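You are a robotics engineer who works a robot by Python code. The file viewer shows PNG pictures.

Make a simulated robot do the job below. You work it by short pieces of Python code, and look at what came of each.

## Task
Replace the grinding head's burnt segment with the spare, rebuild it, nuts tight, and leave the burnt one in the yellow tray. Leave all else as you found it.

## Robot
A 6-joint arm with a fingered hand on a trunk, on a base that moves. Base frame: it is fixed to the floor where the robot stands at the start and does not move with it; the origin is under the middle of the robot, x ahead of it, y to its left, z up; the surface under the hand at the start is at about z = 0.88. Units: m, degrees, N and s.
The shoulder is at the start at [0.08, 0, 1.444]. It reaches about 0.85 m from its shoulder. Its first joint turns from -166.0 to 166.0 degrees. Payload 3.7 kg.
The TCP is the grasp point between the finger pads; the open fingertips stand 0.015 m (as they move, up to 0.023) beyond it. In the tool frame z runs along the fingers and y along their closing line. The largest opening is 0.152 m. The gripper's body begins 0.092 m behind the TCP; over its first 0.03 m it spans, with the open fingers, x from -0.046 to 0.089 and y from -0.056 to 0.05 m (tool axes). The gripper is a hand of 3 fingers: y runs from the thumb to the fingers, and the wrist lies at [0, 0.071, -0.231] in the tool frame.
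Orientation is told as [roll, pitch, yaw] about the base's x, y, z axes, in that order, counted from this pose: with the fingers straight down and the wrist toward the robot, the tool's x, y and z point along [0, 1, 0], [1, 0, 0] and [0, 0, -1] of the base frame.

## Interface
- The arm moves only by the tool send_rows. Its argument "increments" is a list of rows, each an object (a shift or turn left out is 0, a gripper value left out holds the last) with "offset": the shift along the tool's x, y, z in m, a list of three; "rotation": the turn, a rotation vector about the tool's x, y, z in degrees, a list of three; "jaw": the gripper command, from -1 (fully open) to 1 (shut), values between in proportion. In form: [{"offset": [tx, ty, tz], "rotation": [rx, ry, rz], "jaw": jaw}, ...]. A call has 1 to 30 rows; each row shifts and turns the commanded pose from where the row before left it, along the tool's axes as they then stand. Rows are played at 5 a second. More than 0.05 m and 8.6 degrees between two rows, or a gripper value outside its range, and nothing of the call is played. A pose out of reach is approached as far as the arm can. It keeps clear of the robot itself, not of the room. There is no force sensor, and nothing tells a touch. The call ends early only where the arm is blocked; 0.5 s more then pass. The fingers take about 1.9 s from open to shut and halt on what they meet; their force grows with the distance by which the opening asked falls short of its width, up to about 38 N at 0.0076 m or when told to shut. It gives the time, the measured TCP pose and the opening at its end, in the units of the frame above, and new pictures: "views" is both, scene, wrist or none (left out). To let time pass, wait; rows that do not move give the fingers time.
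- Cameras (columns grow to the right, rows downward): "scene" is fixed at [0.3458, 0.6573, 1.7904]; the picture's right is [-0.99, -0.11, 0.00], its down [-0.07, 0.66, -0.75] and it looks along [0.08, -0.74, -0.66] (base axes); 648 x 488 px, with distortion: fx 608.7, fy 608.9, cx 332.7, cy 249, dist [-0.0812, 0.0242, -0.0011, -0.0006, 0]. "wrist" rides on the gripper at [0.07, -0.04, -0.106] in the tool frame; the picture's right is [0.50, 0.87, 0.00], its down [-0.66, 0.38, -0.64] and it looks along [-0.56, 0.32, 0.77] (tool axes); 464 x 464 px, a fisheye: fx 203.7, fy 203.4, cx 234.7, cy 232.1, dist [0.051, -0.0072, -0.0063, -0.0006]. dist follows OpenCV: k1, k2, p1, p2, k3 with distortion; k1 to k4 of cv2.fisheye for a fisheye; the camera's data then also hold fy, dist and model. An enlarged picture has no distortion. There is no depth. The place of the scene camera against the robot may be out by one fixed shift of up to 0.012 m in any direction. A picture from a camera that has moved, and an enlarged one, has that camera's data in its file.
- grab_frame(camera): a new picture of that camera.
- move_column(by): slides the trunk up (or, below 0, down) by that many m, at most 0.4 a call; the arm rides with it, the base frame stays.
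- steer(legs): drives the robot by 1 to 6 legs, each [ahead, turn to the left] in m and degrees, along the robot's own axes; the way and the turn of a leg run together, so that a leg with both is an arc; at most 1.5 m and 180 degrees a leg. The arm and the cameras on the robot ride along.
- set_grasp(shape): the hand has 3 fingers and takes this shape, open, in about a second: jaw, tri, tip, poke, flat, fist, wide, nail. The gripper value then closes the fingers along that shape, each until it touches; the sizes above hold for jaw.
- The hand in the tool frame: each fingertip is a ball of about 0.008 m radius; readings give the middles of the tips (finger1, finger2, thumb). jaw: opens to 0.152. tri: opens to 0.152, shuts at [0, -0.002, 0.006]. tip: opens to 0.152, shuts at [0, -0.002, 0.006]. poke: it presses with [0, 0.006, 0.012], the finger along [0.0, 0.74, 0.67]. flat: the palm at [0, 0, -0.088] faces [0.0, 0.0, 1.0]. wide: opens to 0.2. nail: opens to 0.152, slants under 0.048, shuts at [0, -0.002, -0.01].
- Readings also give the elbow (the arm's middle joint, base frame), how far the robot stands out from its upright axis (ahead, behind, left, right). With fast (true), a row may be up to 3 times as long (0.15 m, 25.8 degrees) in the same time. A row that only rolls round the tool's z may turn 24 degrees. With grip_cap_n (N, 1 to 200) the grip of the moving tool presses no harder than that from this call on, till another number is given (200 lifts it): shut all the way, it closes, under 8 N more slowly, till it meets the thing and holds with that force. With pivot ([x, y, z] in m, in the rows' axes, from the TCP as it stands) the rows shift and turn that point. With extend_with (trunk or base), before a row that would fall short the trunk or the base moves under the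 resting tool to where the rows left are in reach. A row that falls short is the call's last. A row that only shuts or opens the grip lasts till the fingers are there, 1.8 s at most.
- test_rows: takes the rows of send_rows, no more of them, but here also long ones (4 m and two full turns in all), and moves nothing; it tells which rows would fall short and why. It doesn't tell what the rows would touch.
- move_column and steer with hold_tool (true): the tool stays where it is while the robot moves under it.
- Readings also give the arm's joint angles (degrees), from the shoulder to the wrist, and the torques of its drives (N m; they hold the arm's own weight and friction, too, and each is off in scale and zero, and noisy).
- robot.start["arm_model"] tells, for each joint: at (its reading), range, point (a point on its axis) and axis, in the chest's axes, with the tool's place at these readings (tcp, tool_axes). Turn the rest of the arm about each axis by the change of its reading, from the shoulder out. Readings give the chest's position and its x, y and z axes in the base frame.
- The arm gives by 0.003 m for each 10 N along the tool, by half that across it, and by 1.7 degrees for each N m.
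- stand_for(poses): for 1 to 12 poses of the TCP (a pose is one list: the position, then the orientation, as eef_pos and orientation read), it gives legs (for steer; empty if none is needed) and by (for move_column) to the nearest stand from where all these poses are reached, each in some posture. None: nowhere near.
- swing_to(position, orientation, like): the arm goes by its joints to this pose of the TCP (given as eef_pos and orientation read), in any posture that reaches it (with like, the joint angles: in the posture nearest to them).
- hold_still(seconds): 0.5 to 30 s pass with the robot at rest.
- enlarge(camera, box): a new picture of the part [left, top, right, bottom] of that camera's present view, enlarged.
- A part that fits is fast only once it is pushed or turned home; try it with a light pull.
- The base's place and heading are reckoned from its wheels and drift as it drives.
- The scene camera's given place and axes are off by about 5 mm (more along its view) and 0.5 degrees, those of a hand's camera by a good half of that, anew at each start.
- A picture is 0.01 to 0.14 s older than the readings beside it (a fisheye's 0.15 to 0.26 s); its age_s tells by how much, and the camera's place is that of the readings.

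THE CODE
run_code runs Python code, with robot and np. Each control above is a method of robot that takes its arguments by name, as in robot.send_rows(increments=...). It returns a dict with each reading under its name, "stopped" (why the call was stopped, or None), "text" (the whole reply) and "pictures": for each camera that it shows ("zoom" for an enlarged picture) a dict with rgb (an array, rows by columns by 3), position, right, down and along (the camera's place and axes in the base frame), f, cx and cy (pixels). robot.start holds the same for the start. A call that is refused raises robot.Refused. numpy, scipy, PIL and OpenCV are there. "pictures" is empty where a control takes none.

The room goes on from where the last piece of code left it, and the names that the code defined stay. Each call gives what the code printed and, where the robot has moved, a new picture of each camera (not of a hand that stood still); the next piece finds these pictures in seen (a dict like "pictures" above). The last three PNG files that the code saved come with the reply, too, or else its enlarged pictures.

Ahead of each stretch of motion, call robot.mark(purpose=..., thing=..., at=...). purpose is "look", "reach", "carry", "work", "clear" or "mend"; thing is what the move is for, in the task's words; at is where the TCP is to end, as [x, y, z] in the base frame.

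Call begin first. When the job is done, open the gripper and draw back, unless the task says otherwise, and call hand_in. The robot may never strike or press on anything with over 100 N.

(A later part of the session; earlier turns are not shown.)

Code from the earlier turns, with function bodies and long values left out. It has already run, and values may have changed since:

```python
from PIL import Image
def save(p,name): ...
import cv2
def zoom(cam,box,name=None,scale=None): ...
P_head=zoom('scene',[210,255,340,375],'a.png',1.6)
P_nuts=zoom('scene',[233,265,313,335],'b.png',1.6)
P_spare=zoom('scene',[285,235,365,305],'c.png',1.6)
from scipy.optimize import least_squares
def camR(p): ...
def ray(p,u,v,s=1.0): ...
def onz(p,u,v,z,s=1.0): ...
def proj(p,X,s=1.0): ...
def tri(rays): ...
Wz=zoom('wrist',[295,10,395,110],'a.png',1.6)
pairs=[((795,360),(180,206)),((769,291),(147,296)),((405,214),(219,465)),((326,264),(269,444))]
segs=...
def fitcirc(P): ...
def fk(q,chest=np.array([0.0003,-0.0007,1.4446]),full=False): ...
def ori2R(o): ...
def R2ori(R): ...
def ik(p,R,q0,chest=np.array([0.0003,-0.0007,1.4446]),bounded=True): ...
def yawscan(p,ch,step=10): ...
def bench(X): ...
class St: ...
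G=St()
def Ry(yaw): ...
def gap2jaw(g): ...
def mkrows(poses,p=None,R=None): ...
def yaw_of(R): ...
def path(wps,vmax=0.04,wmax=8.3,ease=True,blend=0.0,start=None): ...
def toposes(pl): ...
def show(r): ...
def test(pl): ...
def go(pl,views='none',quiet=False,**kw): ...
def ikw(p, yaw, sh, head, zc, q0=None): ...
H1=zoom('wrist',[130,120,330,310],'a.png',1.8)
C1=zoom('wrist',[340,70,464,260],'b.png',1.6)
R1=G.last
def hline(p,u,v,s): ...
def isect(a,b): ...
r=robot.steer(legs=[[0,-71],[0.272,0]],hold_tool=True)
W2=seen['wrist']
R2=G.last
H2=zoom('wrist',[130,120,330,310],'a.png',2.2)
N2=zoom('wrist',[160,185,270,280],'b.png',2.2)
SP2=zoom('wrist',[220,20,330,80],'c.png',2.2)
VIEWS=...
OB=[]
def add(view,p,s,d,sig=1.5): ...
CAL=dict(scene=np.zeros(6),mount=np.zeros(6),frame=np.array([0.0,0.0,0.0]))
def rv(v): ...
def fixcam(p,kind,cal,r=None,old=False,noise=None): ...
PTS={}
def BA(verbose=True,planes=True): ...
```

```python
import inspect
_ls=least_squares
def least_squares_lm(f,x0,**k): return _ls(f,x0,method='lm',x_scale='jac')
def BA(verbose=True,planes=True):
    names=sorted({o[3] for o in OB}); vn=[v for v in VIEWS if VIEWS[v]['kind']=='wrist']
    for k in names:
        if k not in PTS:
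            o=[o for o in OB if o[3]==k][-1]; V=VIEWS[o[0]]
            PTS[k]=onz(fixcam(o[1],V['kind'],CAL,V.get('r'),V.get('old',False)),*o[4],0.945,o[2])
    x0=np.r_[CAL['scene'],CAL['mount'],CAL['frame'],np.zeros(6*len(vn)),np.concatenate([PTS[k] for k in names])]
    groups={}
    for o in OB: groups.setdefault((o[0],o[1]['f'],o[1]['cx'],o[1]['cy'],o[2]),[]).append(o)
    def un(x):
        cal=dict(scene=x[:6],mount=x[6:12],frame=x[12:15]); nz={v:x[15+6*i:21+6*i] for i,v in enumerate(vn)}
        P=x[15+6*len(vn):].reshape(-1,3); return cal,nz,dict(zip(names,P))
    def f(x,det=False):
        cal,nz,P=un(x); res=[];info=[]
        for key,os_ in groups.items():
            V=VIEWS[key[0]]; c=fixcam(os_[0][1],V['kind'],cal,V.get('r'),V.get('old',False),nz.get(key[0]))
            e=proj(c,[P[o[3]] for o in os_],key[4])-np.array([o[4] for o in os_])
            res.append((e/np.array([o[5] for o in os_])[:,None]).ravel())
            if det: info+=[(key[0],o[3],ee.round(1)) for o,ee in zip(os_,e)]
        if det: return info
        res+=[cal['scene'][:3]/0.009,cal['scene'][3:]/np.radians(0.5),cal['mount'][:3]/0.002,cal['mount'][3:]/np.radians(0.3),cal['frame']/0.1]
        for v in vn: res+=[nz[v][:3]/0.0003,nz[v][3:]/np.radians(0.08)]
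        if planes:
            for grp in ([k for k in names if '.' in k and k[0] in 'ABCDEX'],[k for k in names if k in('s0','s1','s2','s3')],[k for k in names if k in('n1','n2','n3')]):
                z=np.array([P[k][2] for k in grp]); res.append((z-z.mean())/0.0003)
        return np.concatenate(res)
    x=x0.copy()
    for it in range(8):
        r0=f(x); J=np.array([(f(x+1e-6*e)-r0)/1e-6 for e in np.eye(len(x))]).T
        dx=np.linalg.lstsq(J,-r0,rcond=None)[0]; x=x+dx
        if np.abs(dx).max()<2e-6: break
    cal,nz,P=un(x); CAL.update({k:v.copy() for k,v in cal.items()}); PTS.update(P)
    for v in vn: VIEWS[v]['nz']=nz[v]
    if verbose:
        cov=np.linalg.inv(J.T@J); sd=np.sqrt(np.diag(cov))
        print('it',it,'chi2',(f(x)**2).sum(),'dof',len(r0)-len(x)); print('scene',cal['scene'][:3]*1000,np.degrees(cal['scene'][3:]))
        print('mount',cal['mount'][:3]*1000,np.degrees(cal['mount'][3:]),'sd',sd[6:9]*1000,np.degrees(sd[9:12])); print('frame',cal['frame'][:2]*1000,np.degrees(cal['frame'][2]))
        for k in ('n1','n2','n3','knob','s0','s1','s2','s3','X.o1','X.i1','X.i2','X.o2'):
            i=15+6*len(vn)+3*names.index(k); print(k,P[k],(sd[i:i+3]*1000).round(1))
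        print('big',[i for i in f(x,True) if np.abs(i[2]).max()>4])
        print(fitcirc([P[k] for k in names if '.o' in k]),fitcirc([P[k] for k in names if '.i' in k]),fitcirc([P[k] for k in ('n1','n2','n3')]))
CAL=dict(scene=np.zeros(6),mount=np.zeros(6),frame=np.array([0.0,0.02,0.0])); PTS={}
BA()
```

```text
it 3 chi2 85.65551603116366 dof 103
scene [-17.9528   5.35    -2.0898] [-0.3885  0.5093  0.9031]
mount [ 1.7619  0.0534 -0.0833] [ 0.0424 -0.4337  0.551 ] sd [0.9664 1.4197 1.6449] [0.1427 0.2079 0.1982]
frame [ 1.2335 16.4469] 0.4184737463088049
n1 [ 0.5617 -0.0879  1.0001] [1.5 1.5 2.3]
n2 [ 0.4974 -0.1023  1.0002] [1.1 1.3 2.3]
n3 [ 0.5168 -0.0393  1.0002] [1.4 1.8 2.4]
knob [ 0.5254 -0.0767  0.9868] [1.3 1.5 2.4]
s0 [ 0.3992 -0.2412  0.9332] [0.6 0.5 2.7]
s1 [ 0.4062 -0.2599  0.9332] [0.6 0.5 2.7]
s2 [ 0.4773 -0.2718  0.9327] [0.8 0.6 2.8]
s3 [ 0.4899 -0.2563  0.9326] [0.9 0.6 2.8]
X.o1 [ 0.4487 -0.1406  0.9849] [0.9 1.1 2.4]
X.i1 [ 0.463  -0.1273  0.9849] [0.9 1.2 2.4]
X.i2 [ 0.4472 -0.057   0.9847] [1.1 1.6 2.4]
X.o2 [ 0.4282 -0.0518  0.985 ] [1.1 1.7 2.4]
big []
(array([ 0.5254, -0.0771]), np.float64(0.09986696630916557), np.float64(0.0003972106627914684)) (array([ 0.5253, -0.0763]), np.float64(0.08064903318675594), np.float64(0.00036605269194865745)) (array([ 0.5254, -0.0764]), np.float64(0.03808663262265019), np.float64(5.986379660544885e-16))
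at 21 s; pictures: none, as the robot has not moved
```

```python
CH=np.array(G.last['chest position']); HEAD=np.degrees(np.arctan2(-0.9261,0.3774))
SH=CH[:2]+0.08*np.array([0.3774,-0.9261]); print(SH,HEAD)
def okrange(p,zc=1.477,step=5,margin=0.0):
    rad=np.degrees(np.arctan2(p[1]-SH[1],p[0]-SH[0])); rr=np.hypot(p[1]-SH[1],p[0]-SH[0])
    out=[]
    for rel in range(0,181,step):
        q,e,ok=ikw(p,rad+rel+1e-3,SH,HEAD,zc)
        out.append((rel,ok,q,e))
    return rad,rr,out
for k in ('n1','n2','n3'):
  for zc in (1.479,1.46):
    p=PTS[k].copy(); p[2]=1.0
    rad,rr,o=okrange(p,zc,10)
    print(k,zc,round(rad,1),round(rr,3),[t[0] for t in o if t[1]],o[0][2],o[0][3],o[3][2],o[6][2],o[17][2])
```

```text
[ 0.1304 -0.3212] -67.82834830352958
n1 1.479 28.4 0.49 [30, 50, 60, 70, 80, 90, 100, 110, 120, 130, 140, 150, 160, 170] [ -96.   60.    0.   13.    0. -113.    0.] 0.0049 [-100.   57.    0.   21.  -18. -114.  -28.] [-103.   45.    0.   45.  -34. -113.  -61.] [ -98.   22.    0.   87.   -8.  -70. -168.]
n1 1.46 28.4 0.49 [70, 80, 90, 100, 110, 120, 130, 140, 150, 160, 170] [ -96.   59.    0.   21.    0. -119.    0.] 0.0 [-100.   53.    0.   33.  -20. -122.  -31.] [-103.   45.    0.   50.  -35. -117.  -63.] [ -98.   23.    0.   90.   -8.  -74. -169.]
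n2 1.479 30.8 0.427 [80, 90, 100, 110, 120, 130, 140, 150, 160, 170] [ -99.   37.    0.   61.    0. -138.    0.] 0.0 [-103.   35.    0.   64.  -23. -134.  -37.] [-106.   31.    0.   73.  -38. -124.  -69.] [-101.   12.    0.  103.   -8.  -76. -169.]
n2 1.46 30.8 0.427 [90, 100, 110, 120, 130, 140, 150, 160, 170] [ -99.   37.    0.   65.    0. -142.    0.] 0.0 [-103.   36.    0.   68.  -25. -138.  -39.] [-106.   31.    0.   76.  -40. -127.  -71.] [-101.   13.    0.  106.   -8.  -79. -169.]
n3 1.479 36.1 0.478 [70, 80, 90, 100, 110, 120, 130, 140, 150, 160, 170] [-104.   53.    0.   28.    0. -121.    0.] 0.0 [-108.   49.    0.   37.  -19. -122.  -31.] [-111.   42.    0.   52.  -35. -116.  -63.] [-106.   20.    0.   90.   -8.  -71. -168.]
n3 1.46 36.1 0.478 [80, 90, 100, 110, 120, 130, 140, 150, 160, 170] [-104.   51.    0.   37.    0. -128.    0.] 0.0 [-108.   48.    0.   43.  -21. -127.  -33.] [-111.   42.    0.   56.  -36. -119.  -65.] [-106.   21.    0.   93.   -8.  -75. -169.]
at 21 s; pictures: none, as the robot has not moved
```

```python
def cw(p,view=None):
    if view: V=VIEWS[view]; return fixcam(p,V['kind'],CAL,V.get('r'),V.get('old',False),V.get('nz'))
    return fixcam(p,'wrist',CAL)
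def cs(p): return fixcam(p,'scene',CAL)
def circ(c,r,z,n=90,a0=0,a1=360):
    a=np.radians(np.linspace(a0,a1,n)); return np.c_[c[0]+r*np.cos(a),c[1]+r*np.sin(a),np.full(n,z)]
def overlay(p,curves,name,s=2.2,gamma=0.7,crop=None):
    im=Image.fromarray((255*(p['rgb']/255.)**gamma).astype(np.uint8)); im=np.array(im.resize((int(im.width*s),int(im.height*s)),Image.LANCZOS))
    cols=[(255,255,0),(0,255,0),(255,80,0),(0,255,255),(255,0,255),(255,255,255)]
    for i,X in enumerate(curves):
        for u,v in proj(p,X,s):
            if abs(u)<1e4 and abs(v)<1e4: cv2.circle(im,(int(round(u*16)),int(round(v*16))),16,cols[i%6],-1,cv2.LINE_AA,4)
    if crop: im=im[crop[1]:crop[3],crop[0]:crop[2]]
    Image.fromarray(im).save(name)
def zat(p,u,v,s,c,r,near=True):
    # height at which a pixel's ray meets a vertical cylinder
    o,d=ray(p,u,v,s); e=o[:2]-np.array(c[:2]); A=d[:2]@d[:2];B=2*e@d[:2];C=e@e-r*r
    t=(-B+(-1 if near else 1)*np.sqrt(B*B-4*A*C))/(2*A); return o[2]+t*d[2]
def rat(p,u,v,s,c):
    o,d=ray(p,u,v,s); e=np.array(c[:2])-o[:2]; return abs(e[0]*d[1]-e[1]*d[0])/np.linalg.norm(d[:2])
c=cw(N2,'W2'); n2=PTS['n2']
print('nut r',rat(c,639,440,2.2,n2),rat(c,934,445,2.2,n2),'spacer r',rat(c,676,295,2.2,n2),rat(c,878,295,2.2,n2))
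n3=PTS['n3']; print('neck r',rat(c,624,740,2.2,n3),rat(c,760,740,2.2,n3),'knob r',rat(c,499,560,2.2,PTS['knob']),rat(c,638,560,2.2,PTS['knob']))
print('head top,bot',zat(c,787,357,2.2,n2,0.0142),zat(c,785,290,2.2,n2,0.015),'spacer top,bot',zat(c,779,234,2.2,n2,0.0115),zat(c,778,198,2.2,n2,0.0115),'neck bottom',zat(c,780,256,2.2,n2,0.0085))
print('knob bottom',zat(c,574,442,2.2,PTS['knob'],0.0075))
HC=np.array([0.5254,-0.0766])
overlay(c,[circ(n2,0.015,1.0),circ(n2,0.015,0.988),circ(n2,0.0115,0.974),circ(n2,0.0115,0.967),circ(HC,0.076,0.967,300),circ(n2,0.004,1.0,30)],'a.png')
c=cs(P_head)
overlay(c,[circ(HC,0.076,0.967,200),circ(HC,0.113,0.955,300),circ(HC,0.113,0.92,300),circ(HC,0.1,0.985,200)]+[circ(PTS[k],0.015,1.0,40) for k in('n1','n2','n3')],'b.png',1.6)
```

```text
nut r 0.014402186538815026 0.014507722081678234 spacer r 0.010996610068040279 0.011140997565826883
neck r 0.008976659076196998 0.008823202627501461 knob r 0.008059750143159933 0.00800859563059859
head top,bot 1.0006725747993341 0.9907235304123432 spacer top,bot 0.9748098977048666 0.9675080055626087 neck bottom 0.9742858711293274
knob bottom 0.9667487021710913
at 21 s; pictures: a.png, b.png
```

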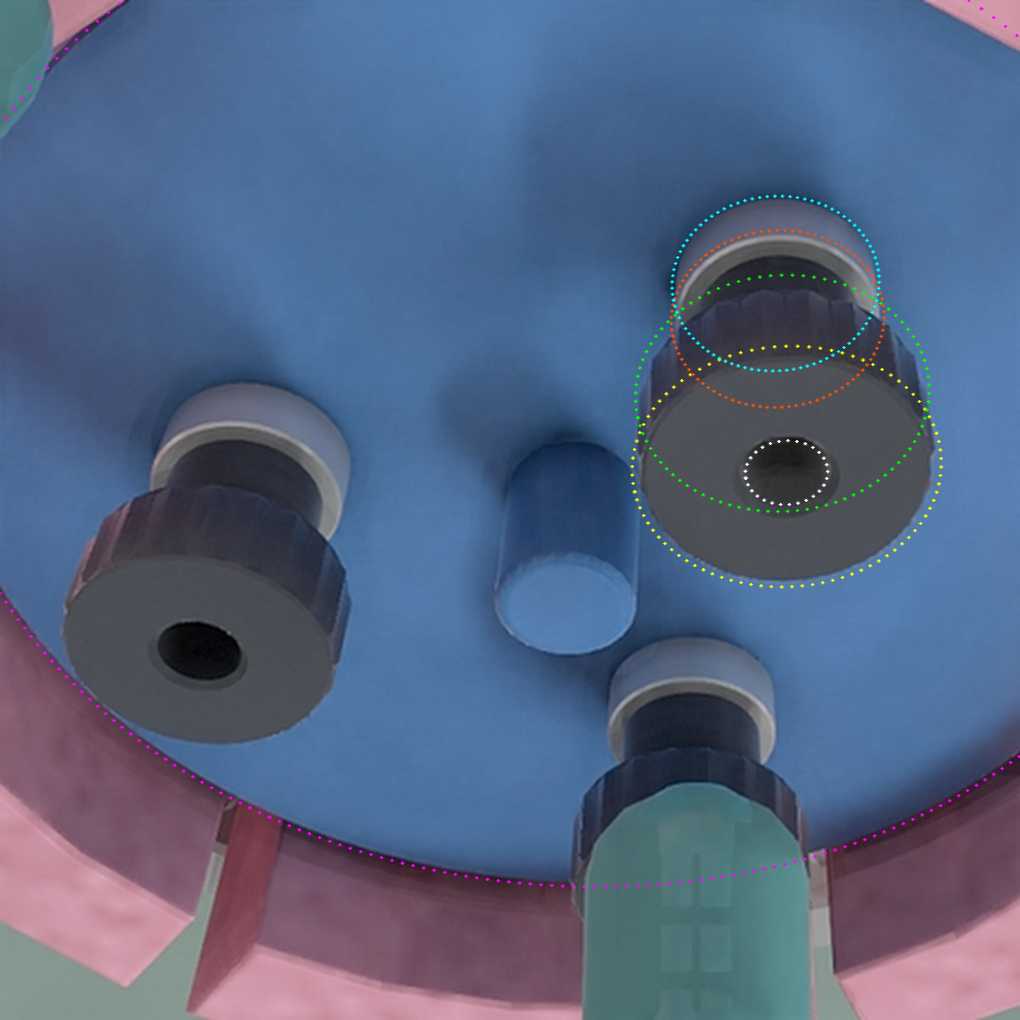

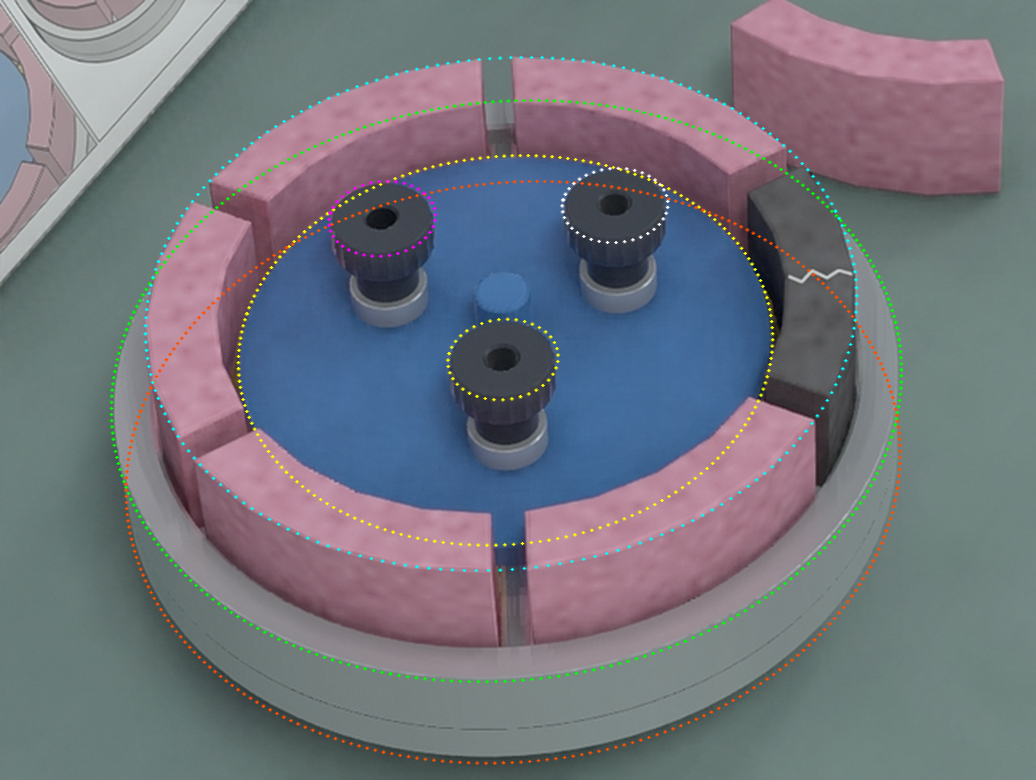

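```python
n2=PTS['n2'].copy()
pl=path([((n2[0],n2[1],1.024),114,gap2jaw(0.048))],vmax=0.012,wmax=7)
test(pl)
robot.mark(purpose='reach',thing='first nut',at=[float(n2[0]),float(n2[1]),1.001])
r=go(pl)
```

```text
6 every row is in reach
fingertips at the last pose, as now bent (base frame): [[0.44, -0.096, 1.018], [0.531, -0.055, 1.018], [0.521, -0.155, 1.018]]
t 22.9 pos [0.5002, -0.1047, 1.0223] ori [-0.2, 0.1, 116.3] gap 0.0504 stopped None
  tips [[0.0281, 0.0151, 0.0052], [-0.0269, 0.0155, 0.006], [0.0002, -0.033, 0.0049]] q [-107.6, 26.3, 0.0, 85.9, -43.9, -115.2, -94.8] tq [0.21, 12.0, 0.19, 3.64, -0.47, 0.04, -0.09] chest [0.1002, -0.2472, 1.4771]
  err mm [ 2.7512 -2.403  -1.7   ]
at 23 s; pictures: scene, wrist
```

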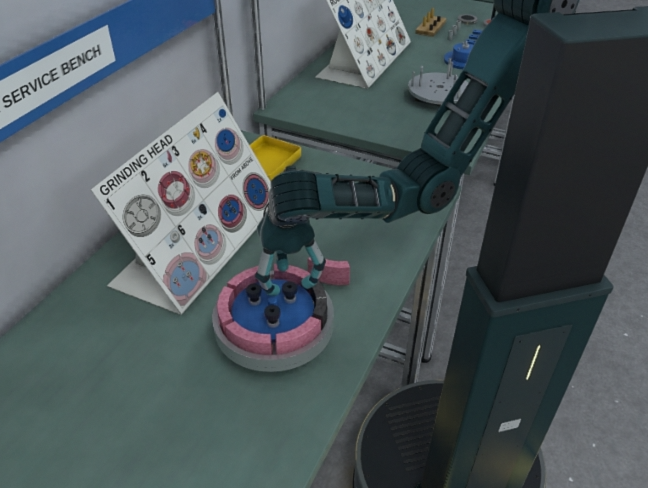

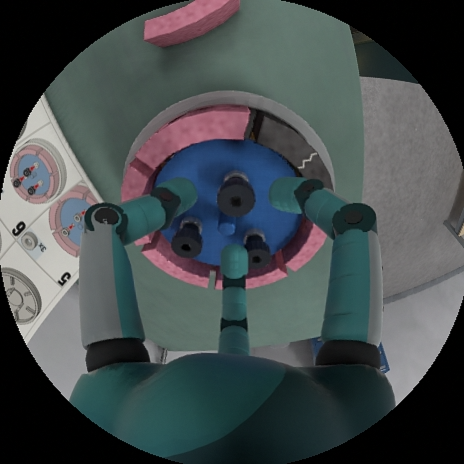

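```python
W3=seen['wrist']; R3=G.last
KEY='fingertips at the last pose, as now bent (base frame)'
def tipsat(off,rot=(0,0,0)):
    r=robot.test_rows(increments=[{'offset':[float(x) for x in off],'rotation':list(rot)}]); return np.array(r[KEY])
def cmdpose(n=12):
    rng=np.random.default_rng(0); A=[];B=[]
    tips=np.array(G.last['fingertips'])
    for i in range(n):
        off=rng.uniform(-0.5,0.5,3) if i else np.zeros(3)
        t=tipsat(off); A+=list(tips+off); B+=list(t)
    A=np.array(A);B=np.array(B); a=A.mean(0);b=B.mean(0)
    U,S,Vt=np.linalg.svd((B-b).T@(A-a)); R=U@np.diag([1,1,np.linalg.det(U@Vt)])@Vt
    return b-R@a,R,np.abs((A-a)@R.T+b-B).max()
p,R,e=cmdpose(); print(p,R2ori(R),e)
H3=zoom('wrist',[120,90,340,300],'a.png',2.2)
N3=zoom('wrist',[160,160,300,285],'b.png',2.2)
```

```text
[ 0.4997 -0.1038  1.0231] [ -0.1357   0.0183 116.4938] 0.002097057173294614
at 23 s; pictures: scene, wrist, a.png, b.png
```

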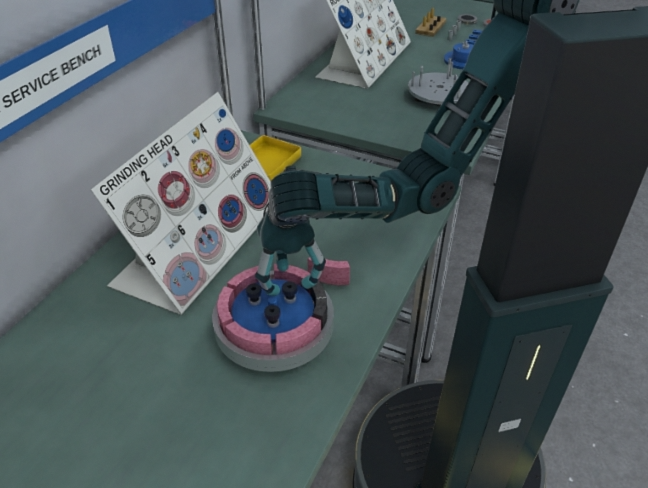

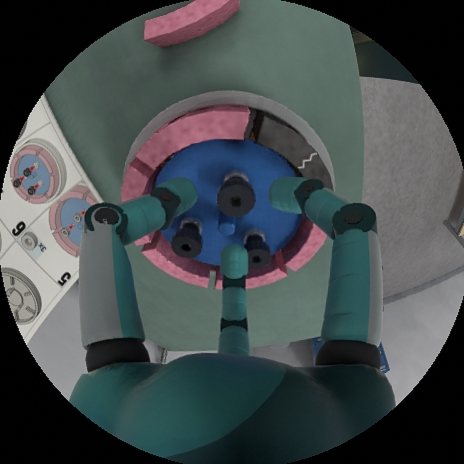

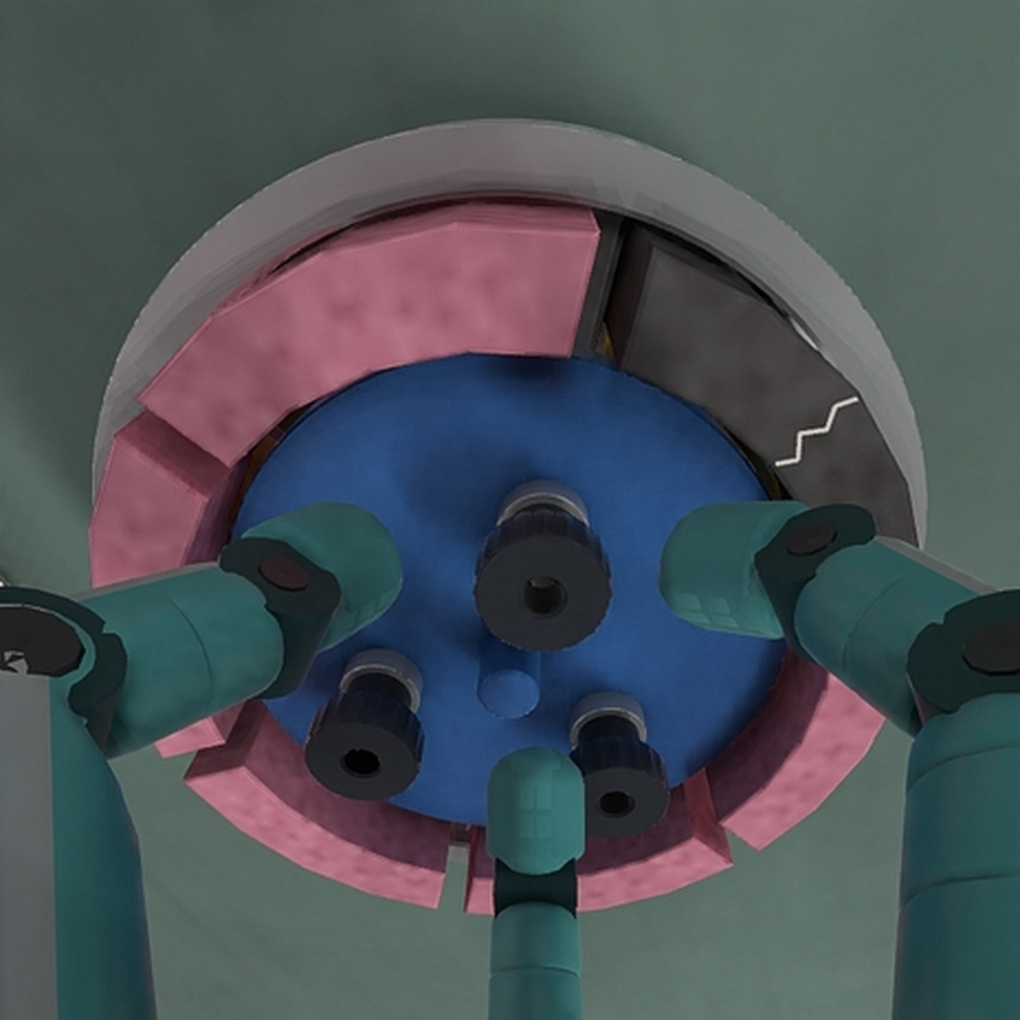

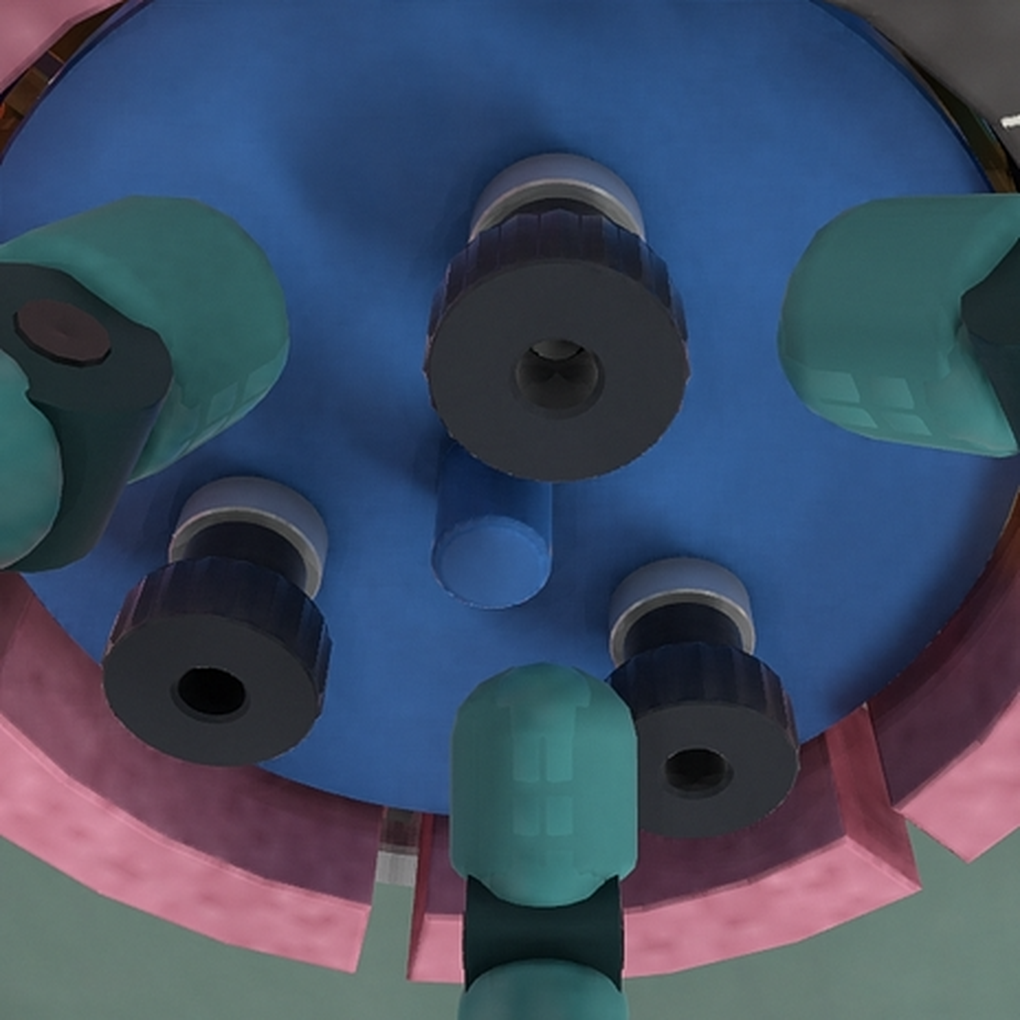

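```python
VIEWS['W3']=dict(kind='wrist',old=False,r=R3)
add('W3',H3,2.2,{'B.o1':(137,399),'B.i1':(230,467),'B.i2':(571,358),'B.o2':(599,233),'X.o1':(653,246),'X.i1':(622,372),'C.i2':(724,822),'C.o2':(755,851),'D.i1':(694,833),'D.o1':(734,862),'D.o2':(465,911),'D.i2':(468,880),'E.i1':(443,874),'E.o1':(437,908),'E.o2':(183,780),'E.i2':(243,765),'A.o1':(163,757),'A.i1':(226,743),'A.o2':(115,436),'A.i2':(207,497)},2)
add('W3',N3,2.2,{'n2':(558,375),'n1':(210,692),'n3':(698,773),'knob':(491,565)},2)
BA()
def toolpts(r,P):
    return np.array(r['eef_pos'])+np.array(P)@ori2R(r['orientation']).T
def sphere_outline(cam,X,rad,n=60):
    d=X-cam['position']; d/=np.linalg.norm(d); a=np.cross(d,[0,0,1.]); a/=np.linalg.norm(a); b=np.cross(d,a)
    t=np.linspace(0,2*np.pi,n); return X+rad*(np.outer(np.cos(t),a)+np.outer(np.sin(t),b))
c=cw(N3,'W3'); T=toolpts(R3,R3['fingertips'])
overlay(c,[sphere_outline(c,X,0.008) for X in T]+[circ(PTS['n2'],0.0145,PTS['n2'][2])],'a.png')
```

```text
it 2 chi2 118.33329585756378 dof 151
scene [-20.8359  -6.3982  -9.6813] [-0.3903  0.4623  1.0851]
mount [ 3.0448 -0.1081 -0.7106] [ 0.0377 -0.3141  0.4351] sd [0.681  1.3658 1.5586] [0.128  0.1724 0.1547]
frame [ 1.1744 16.1097] 0.3608635556729675
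n1 [ 0.559  -0.09    1.0024] [0.9 0.8 2.1]
n2 [ 0.4955 -0.1043  1.0023] [0.7 0.7 2.1]
n3 [ 0.5145 -0.0418  1.0025] [0.9 0.9 2.1]
knob [ 0.5231 -0.0789  0.9893] [0.8 0.8 2.1]
s0 [ 0.3989 -0.2416  0.9363] [0.5 0.5 2.3]
s1 [ 0.4058 -0.26    0.9362] [0.5 0.5 2.3]
s2 [ 0.476  -0.2716  0.9358] [0.6 0.6 2.3]
s3 [ 0.4885 -0.2563  0.9357] [0.6 0.6 2.3]
X.o1 [ 0.4474 -0.1426  0.9872] [0.6 0.6 2.1]
X.i1 [ 0.4616 -0.1288  0.9872] [0.6 0.6 2.1]
X.i2 [ 0.4459 -0.0596  0.987 ] [0.8 0.9 2.1]
X.o2 [ 0.4271 -0.0546  0.9873] [0.8 0.9 2.1]
big [('S', 'B.i1', array([-0.5,  4.1]))]
(array([ 0.5231, -0.0793]), np.float64(0.0986404508061664), np.float64(0.00034606079166982836)) (array([ 0.5231, -0.0787]), np.float64(0.07953858652959014), np.float64(0.0004230709480971744)) (array([ 0.5231, -0.0785]), np.float64(0.03774716776277427), np.float64(1.139564133013892e-15))
at 23 s; pictures: a.png
```

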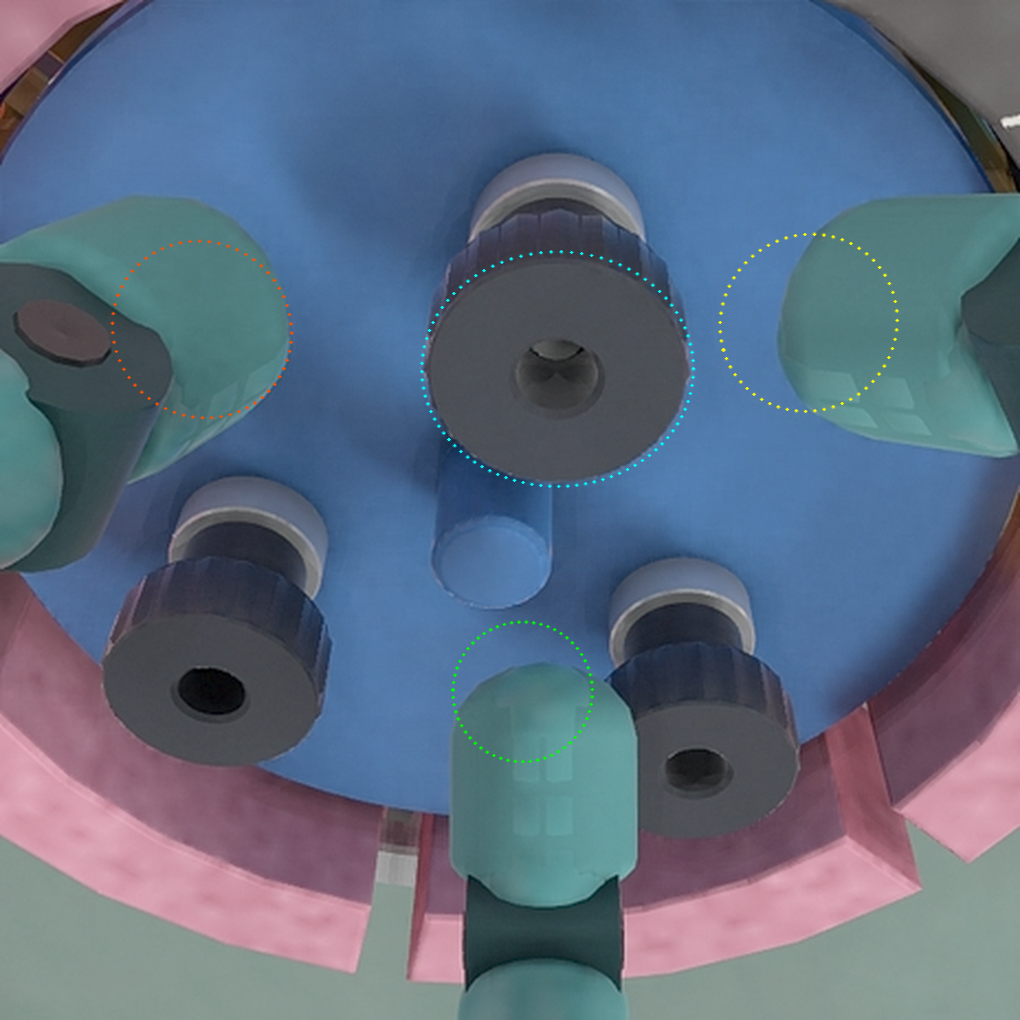

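```python
SZ3=zoom('scene',[240,240,335,330])
c=cs(SZ3)
overlay(c,[sphere_outline(c,X,0.008) for X in T]+[circ(PTS['n2'],0.0145,PTS['n2'][2])],'a.png',1.8)
c=dict(N3)
overlay(c,[sphere_outline(c,X,0.008) for X in T],'b.png')
print(N3['f'],N3['cx'],N3['cy'])
```

```text
627.5 248.4 265.5
at 23 s; pictures: a.png, b.png
```

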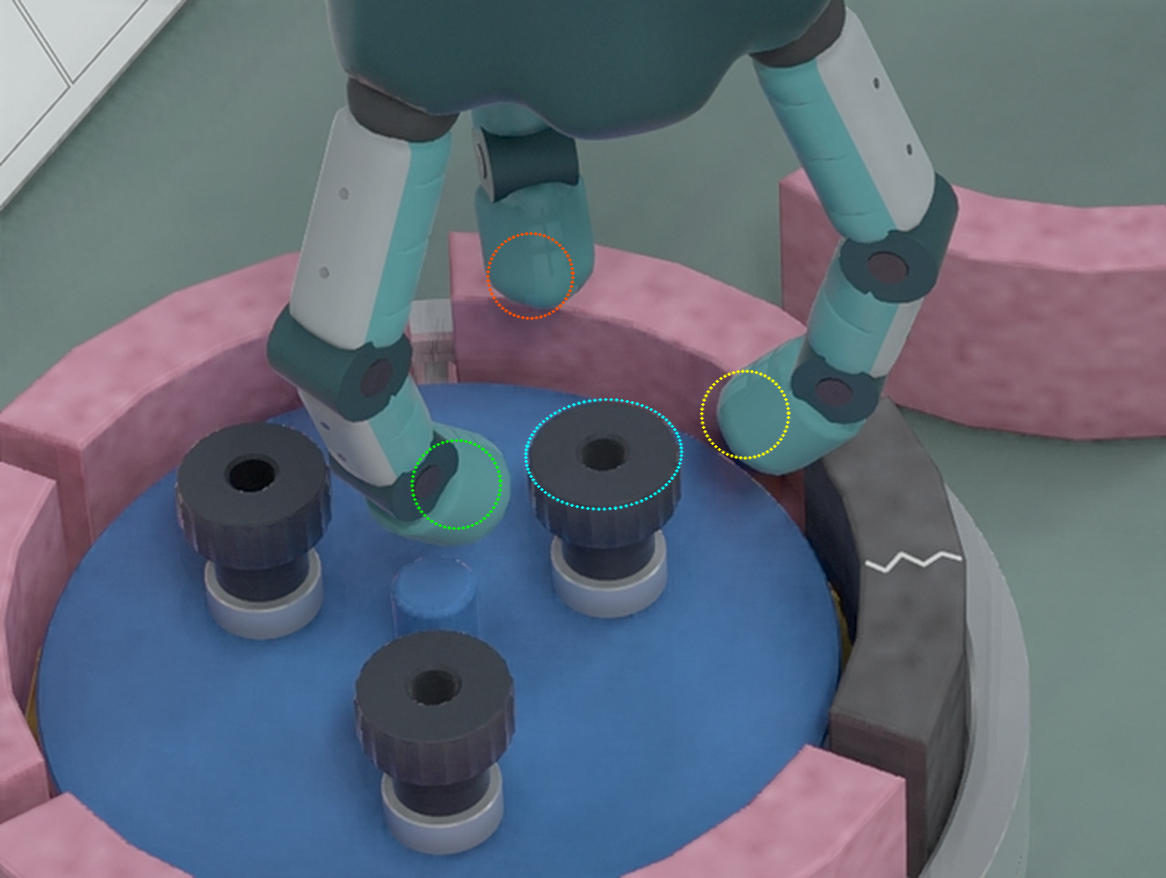

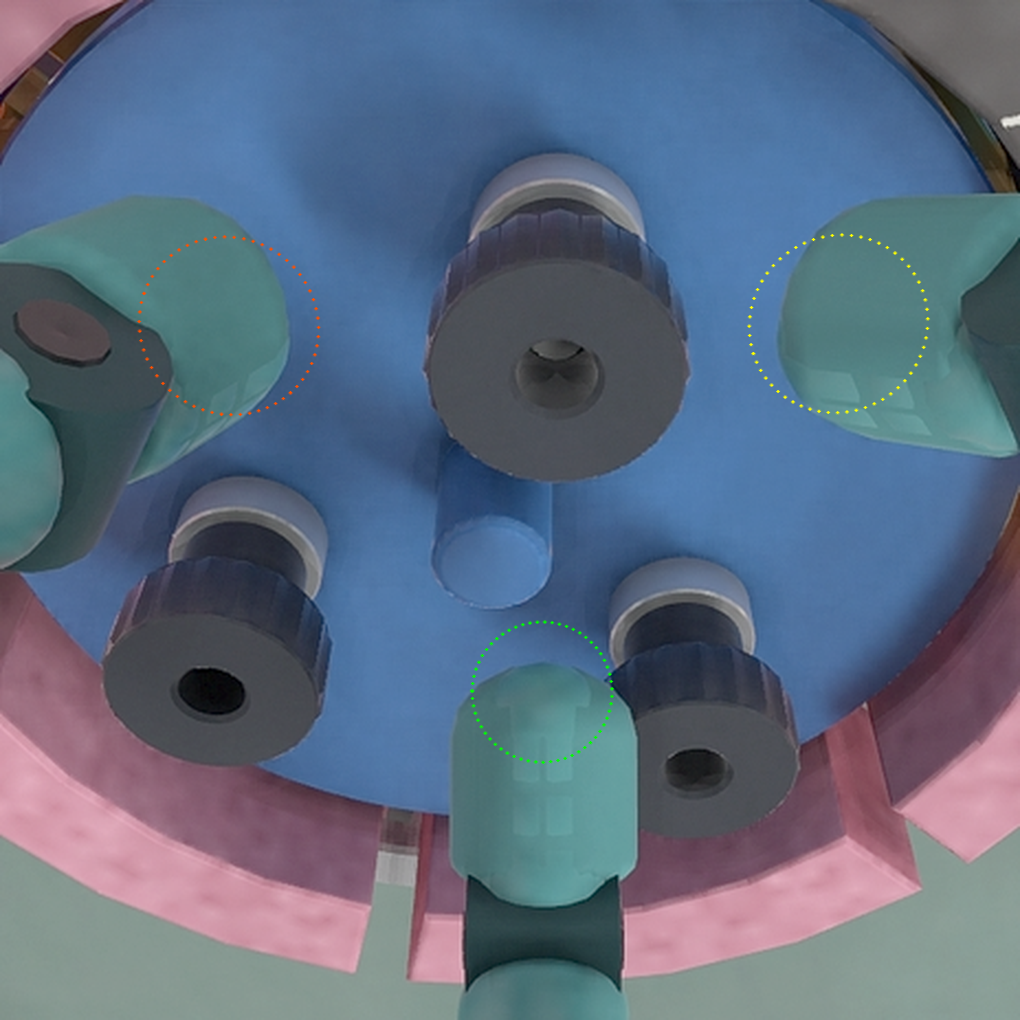

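```python
TIPOB=[('W3',N3,2.2,R3,[(839,323),(544,691),(229,326)],(4,12)),('S',SZ3,1.8,R3,[(752,418),(465,482),(540,274)],(5,6))]
NZ=[0.0007,0.12]
def BA(verbose=True,planes=True):
    names=sorted({o[3] for o in OB}); vn=[v for v in VIEWS if VIEWS[v]['kind']=='wrist']
    for k in names:
        if k not in PTS:
            o=[o for o in OB if o[3]==k][-1]; V=VIEWS[o[0]]
            PTS[k]=onz(fixcam(o[1],V['kind'],CAL,V.get('r'),V.get('old',False)),*o[4],0.985,o[2])
    x0=np.r_[CAL['scene'],CAL['mount'],CAL['frame'],np.zeros(6*len(vn)),np.concatenate([PTS[k] for k in names])]
    groups={}
    for o in OB: groups.setdefault((o[0],o[1]['f'],o[1]['cx'],o[1]['cy'],o[2]),[]).append(o)
    def un(x):
        cal=dict(scene=x[:6],mount=x[6:12],frame=x[12:15]); nz={v:x[15+6*i:21+6*i] for i,v in enumerate(vn)}
        P=x[15+6*len(vn):].reshape(-1,3); return cal,nz,dict(zip(names,P))
    def f(x,det=False):
        cal,nz,P=un(x); res=[];info=[]
        for key,os_ in groups.items():
            V=VIEWS[key[0]]; c=fixcam(os_[0][1],V['kind'],cal,V.get('r'),V.get('old',False),nz.get(key[0]))
            e=proj(c,[P[o[3]] for o in os_],key[4])-np.array([o[4] for o in os_])
            res.append((e/np.array([o[5] for o in os_])[:,None]).ravel())
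            if det: info+=[(key[0],o[3],ee.round(1)) for o,ee in zip(os_,e)]
        if det: return info
        for v,p,s,r,uv,sg in TIPOB:
            X=toolpts(r,r['fingertips'])
            if v=='S':
                vv=[k for k in vn if VIEWS[k]['r'] is r][0]; X=X+nz[vv][:3]
            c=fixcam(p,VIEWS[v]['kind'],cal); res.append(((proj(c,X,s)-np.array(uv))/np.array(sg)).ravel())
        res+=[cal['scene'][:3]/0.009,cal['scene'][3:]/np.radians(0.5),cal['mount'][:3]/0.002,cal['mount'][3:]/np.radians(0.3),cal['frame']/0.1]
        for v in vn: res+=[nz[v][:3]/NZ[0],nz[v][3:]/np.radians(NZ[1])]
        if planes:
            for grp in ([k for k in names if '.' in k and k[0] in 'ABCDEX'],[k for k in names if k in('s0','s1','s2','s3')],[k for k in names if k in('n1','n2','n3')]):
                z=np.array([P[k][2] for k in grp]); res.append((z-z.mean())/0.0003)
        return np.concatenate(res)
    x=x0.copy()
    for it in range(8):
        r0=f(x); J=np.array([(f(x+1e-6*e)-r0)/1e-6 for e in np.eye(len(x))]).T
        dx=np.linalg.lstsq(J,-r0,rcond=None)[0]; x=x+dx
        if np.abs(dx).max()<2e-6: break
    cal,nz,P=un(x); CAL.update({k:v.copy() for k,v in cal.items()}); PTS.update(P)
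    for v in vn: VIEWS[v]['nz']=nz[v]
    if verbose:
        cov=np.linalg.inv(J.T@J); sd=np.sqrt(np.diag(cov))
        print('it',it,'chi2',(f(x)**2).sum(),'dof',len(r0)-len(x)); print('scene',cal['scene'][:3]*1000,np.degrees(cal['scene'][3:]))
        print('mount',cal['mount'][:3]*1000,np.degrees(cal['mount'][3:]),'sd',sd[6:9]*1000,np.degrees(sd[9:12])); print('frame',cal['frame'][:2]*1000,np.degrees(cal['frame'][2]))
        for v in vn: print(v,nz[v][:3]*1000,np.degrees(nz[v][3:]))
        for k in ('n1','n2','n3','knob','s0','s1','s2','s3','X.o1','X.i1','X.i2','X.o2'):
            i=15+6*len(vn)+3*names.index(k); print(k,P[k],(sd[i:i+3]*1000).round(1))
        print('big',[i for i in f(x,True) if np.abs(i[2]).max()>4])
        print(fitcirc([P[k] for k in names if '.o' in k]),fitcirc([P[k] for k in names if '.i' in k]),fitcirc([P[k] for k in ('n1','n2','n3')]))
BA()
```

```text
it 2 chi2 115.25434082113156 dof 163
scene [-15.3107   0.5508  -3.9185] [-0.3224  0.453   0.7175]
mount [ 0.8243 -0.1097 -0.2851] [ 0.0485 -0.3871  0.6483] sd [0.4627 0.6422 0.6589] [0.1313 0.1755 0.1417]
frame [ 1.5456 15.6928] 0.5016503949471784
W0 [ 0.5071  0.0616 -0.0892] [-0.0129 -0.1088  0.1241]
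W1 [-0.4144 -0.0642  0.173 ] [-0.1078  0.0398 -0.2802]
W2 [-0.1339 -0.9642 -0.0243] [ 0.0185 -0.0956 -0.053 ]
W3 [ 0.1338  0.9634 -0.0358] [0.0073 0.0031 0.0657]
n1 [ 0.562  -0.0901  1.001 ] [0.7 0.8 0.8]
n2 [ 0.498  -0.1042  1.001 ] [0.6 0.7 0.8]
n3 [ 0.5173 -0.0413  1.0012] [0.7 0.9 0.8]
knob [ 0.5259 -0.0787  0.9878] [0.6 0.8 0.9]
s0 [ 0.3998 -0.2423  0.934 ] [0.8 0.8 1.1]
s1 [ 0.4067 -0.2609  0.934 ] [0.8 0.8 1.2]
s2 [ 0.4776 -0.2728  0.9336] [0.8 0.8 1.2]
s3 [ 0.4902 -0.2574  0.9335] [0.8 0.7 1.2]
X.o1 [ 0.4494 -0.1426  0.9857] [0.6 0.7 0.9]
X.i1 [ 0.4637 -0.1288  0.9857] [0.6 0.7 0.9]
X.i2 [ 0.4481 -0.0589  0.9855] [0.7 0.9 0.9]
X.o2 [ 0.4292 -0.0537  0.9859] [0.7 0.9 0.9]
big []
(array([ 0.5258, -0.0791]), np.float64(0.09937841319657857), np.float64(0.0003459577351004969)) (array([ 0.5258, -0.0785]), np.float64(0.08013931263324492), np.float64(0.0004270181436620168)) (array([ 0.5258, -0.0784]), np.float64(0.03802576190262813), np.float64(3.860503579368443e-16))
at 23 s; pictures: none, as the robot has not moved
```

```python
def resync(n=20):
    p,R,e=cmdpose(n); print('cmd',p,R2ori(R),'was',G.p,G.yaw); G.p=p; G.R=R; y=yaw_of(R); G.yaw=y+360*round((G.yaw-y)/360)
resync()
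def centre(r):
    T=np.array(r['fingertips']); c,rad,_=fitcirc(T); return c,rad,T[:,2].mean()
n2=PTS['n2'].copy()
pl=path([((n2[0],n2[1],1.016),115,gap2jaw(0.042)),((n2[0],n2[1],1.003),114,gap2jaw(0.040))],vmax=0.008)
test(pl)
r=go(pl)
robot.mark(purpose='work',thing='first nut',at=[float(n2[0]),float(n2[1]),1.003])
r=go([(G.p,G.yaw,1.0)],grip_cap_n=8); print(centre(r))
```

```text
cmd [ 0.4997 -0.1038  1.0231] [ -0.1339   0.0238 116.492 ] was [ 0.4974 -0.1023  1.024 ] 114.0
5 every row is in reach
fingertips at the last pose, as now bent (base frame): [[0.468, -0.101, 0.998], [0.515, -0.08, 0.998], [0.511, -0.134, 0.998]]
t 24.3 pos [0.4972, -0.1036, 1.0033] ori [0.3, -0.1, 114.0] gap 0.0401 stopped None
  tips [[0.0234, 0.0143, 0.0065], [-0.0238, 0.0141, 0.0067], [-0.0003, -0.028, 0.0068]] q [-107.6, 25.9, 0.0, 82.1, -42.6, -114.0, -90.2] tq [-0.36, 13.07, -0.03, 4.07, -0.49, -0.04, 0.03] chest [0.1003, -0.2471, 1.4771]
  err mm [-0.7903  0.6438  0.3   ]
t 25.7 pos [0.4972, -0.1038, 1.0032] ori [0.3, -0.1, 114.0] gap 0.0239 stopped None
  tips [[0.0152, 0.0088, 0.0059], [-0.017, 0.01, 0.0062], [0.0001, -0.0191, 0.0061]] q [-107.6, 25.9, 0.0, 82.1, -42.6, -114.0, -90.2] tq [0.08, 12.58, -0.29, 4.95, -0.61, 0.06, 0.12] chest [0.1004, -0.2473, 1.4771]
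  err mm [-0.7903  0.4438  0.2   ]
(array([-0.0013, -0.0003]), np.float64(0.018822972553741327), np.float64(0.006066666666666667))
at 26 s; pictures: scene, wrist
```

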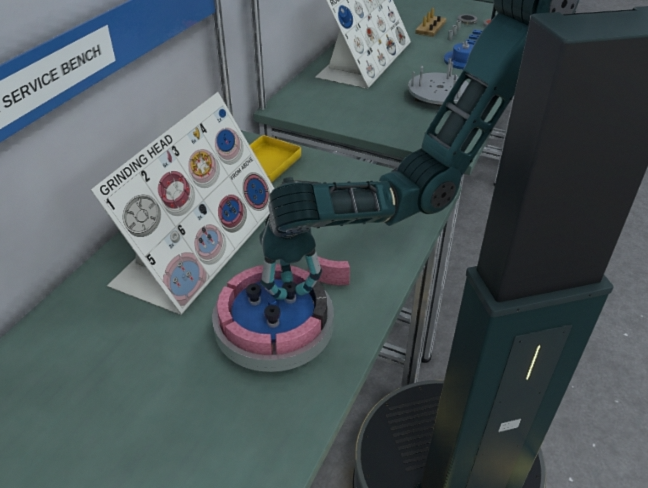

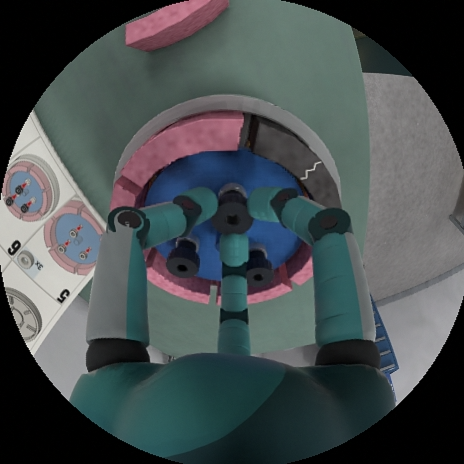

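```python
R4=G.last
N4=zoom('wrist',[180,165,290,275]); SZ4=zoom('scene',[250,255,325,325])
T=toolpts(R4,R4['fingertips'])
overlay(cw(N4),[sphere_outline(cw(N4),X,0.008) for X in T]+[circ(PTS['n2'],0.0145,1.001)],'a.png')
overlay(cs(SZ4),[circ(PTS['n2'],0.0145,1.001)],'b.png',1.8)
```

```text
at 26 s; pictures: a.png, b.png
```

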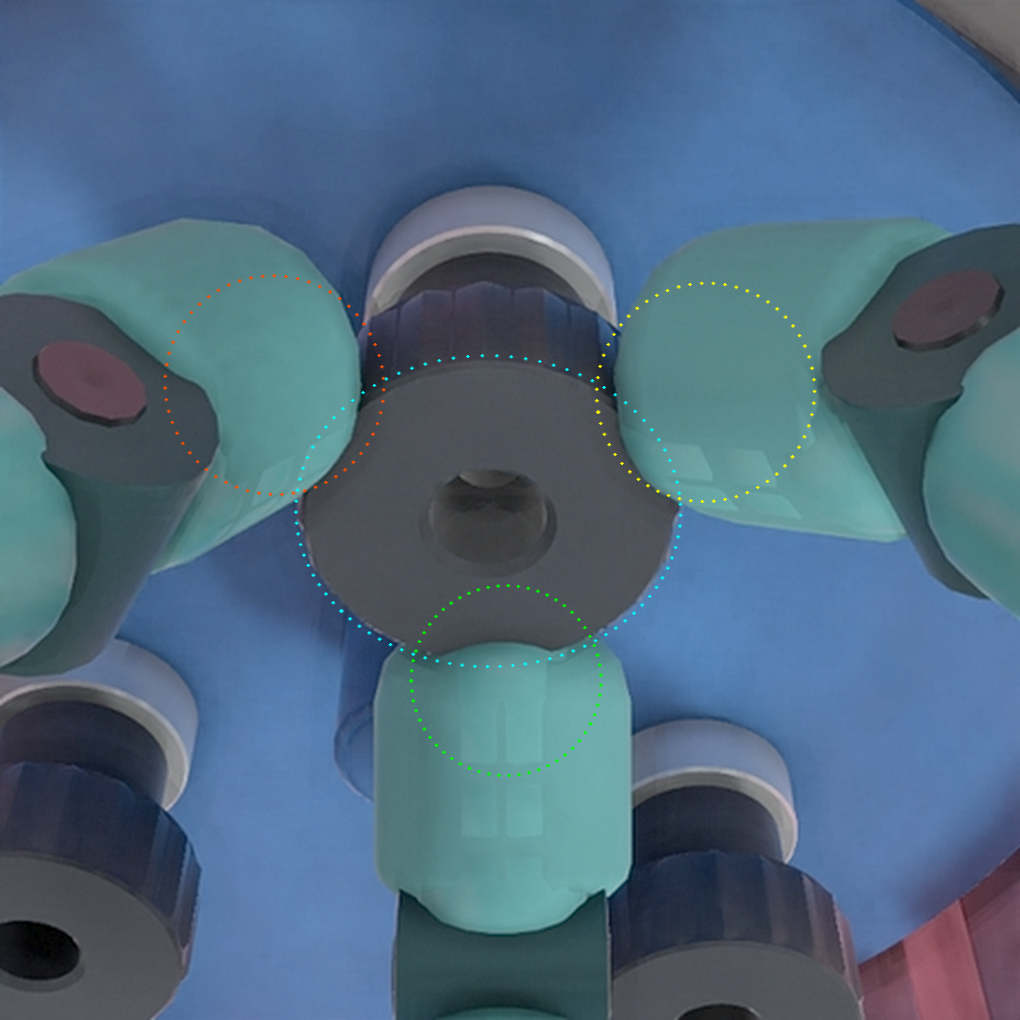

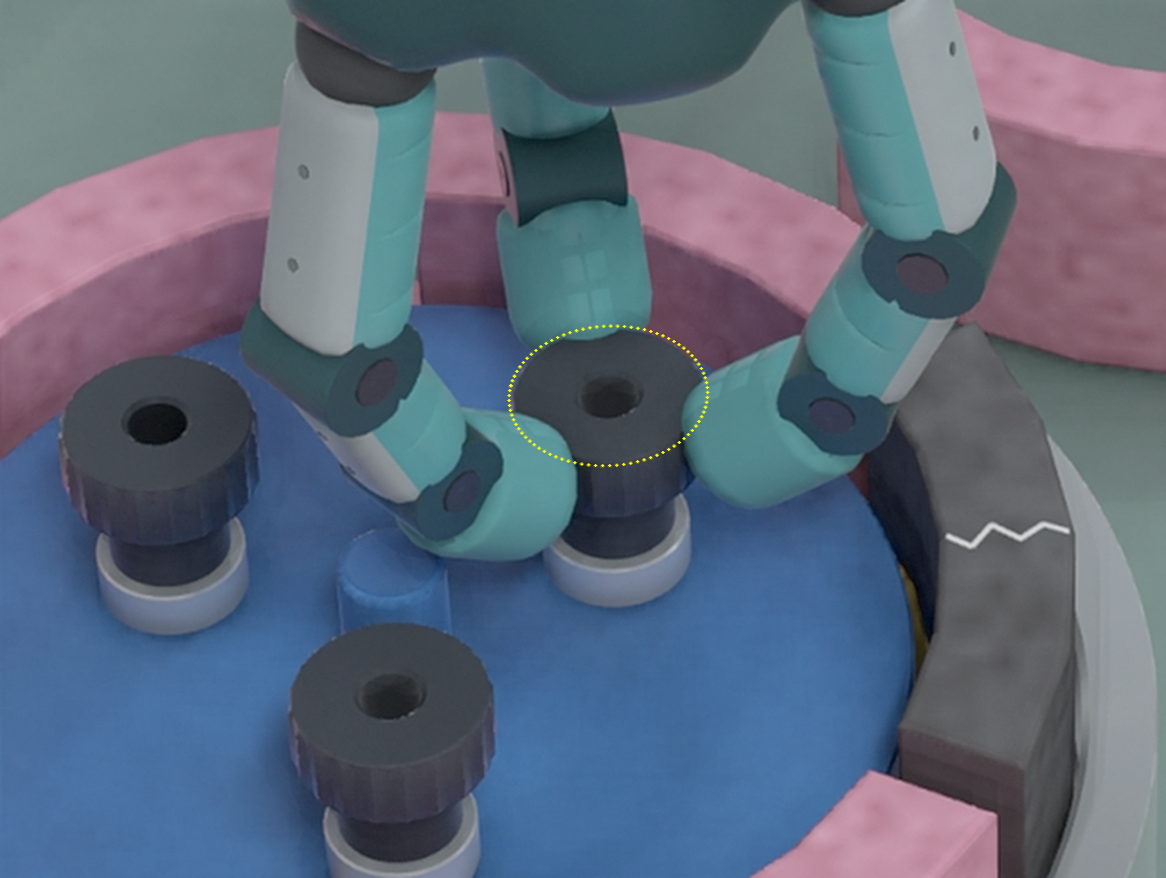

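```python
r=go([(G.p,G.yaw,1.0)],grip_cap_n=200); print(centre(r))
N5=zoom('wrist',[180,165,290,275],'a.png',2.2); SZ5=zoom('scene',[250,255,325,325],'b.png',1.8)
```

```text
t 26.4 pos [0.4961, -0.1062, 1.0021] ori [0.3, -0.1, 113.9] gap 0.0249 stopped None
  tips [[0.0135, 0.0078, 0.005], [-0.0172, 0.0097, 0.0049], [-0.0001, -0.0187, 0.0045]] q [-107.6, 25.8, 0.0, 82.1, -42.5, -114.0, -90.1] tq [0.12, 13.45, 0.07, 5.43, -0.48, 0.42, 0.19] chest [0.1002, -0.247, 1.477]
  err mm [-1.8903 -1.9562 -0.9   ]
(array([-0.0024, -0.0008]), np.float64(0.018091762056676824), np.float64(0.0048))
at 26 s; pictures: scene, wrist, a.png, b.png
```

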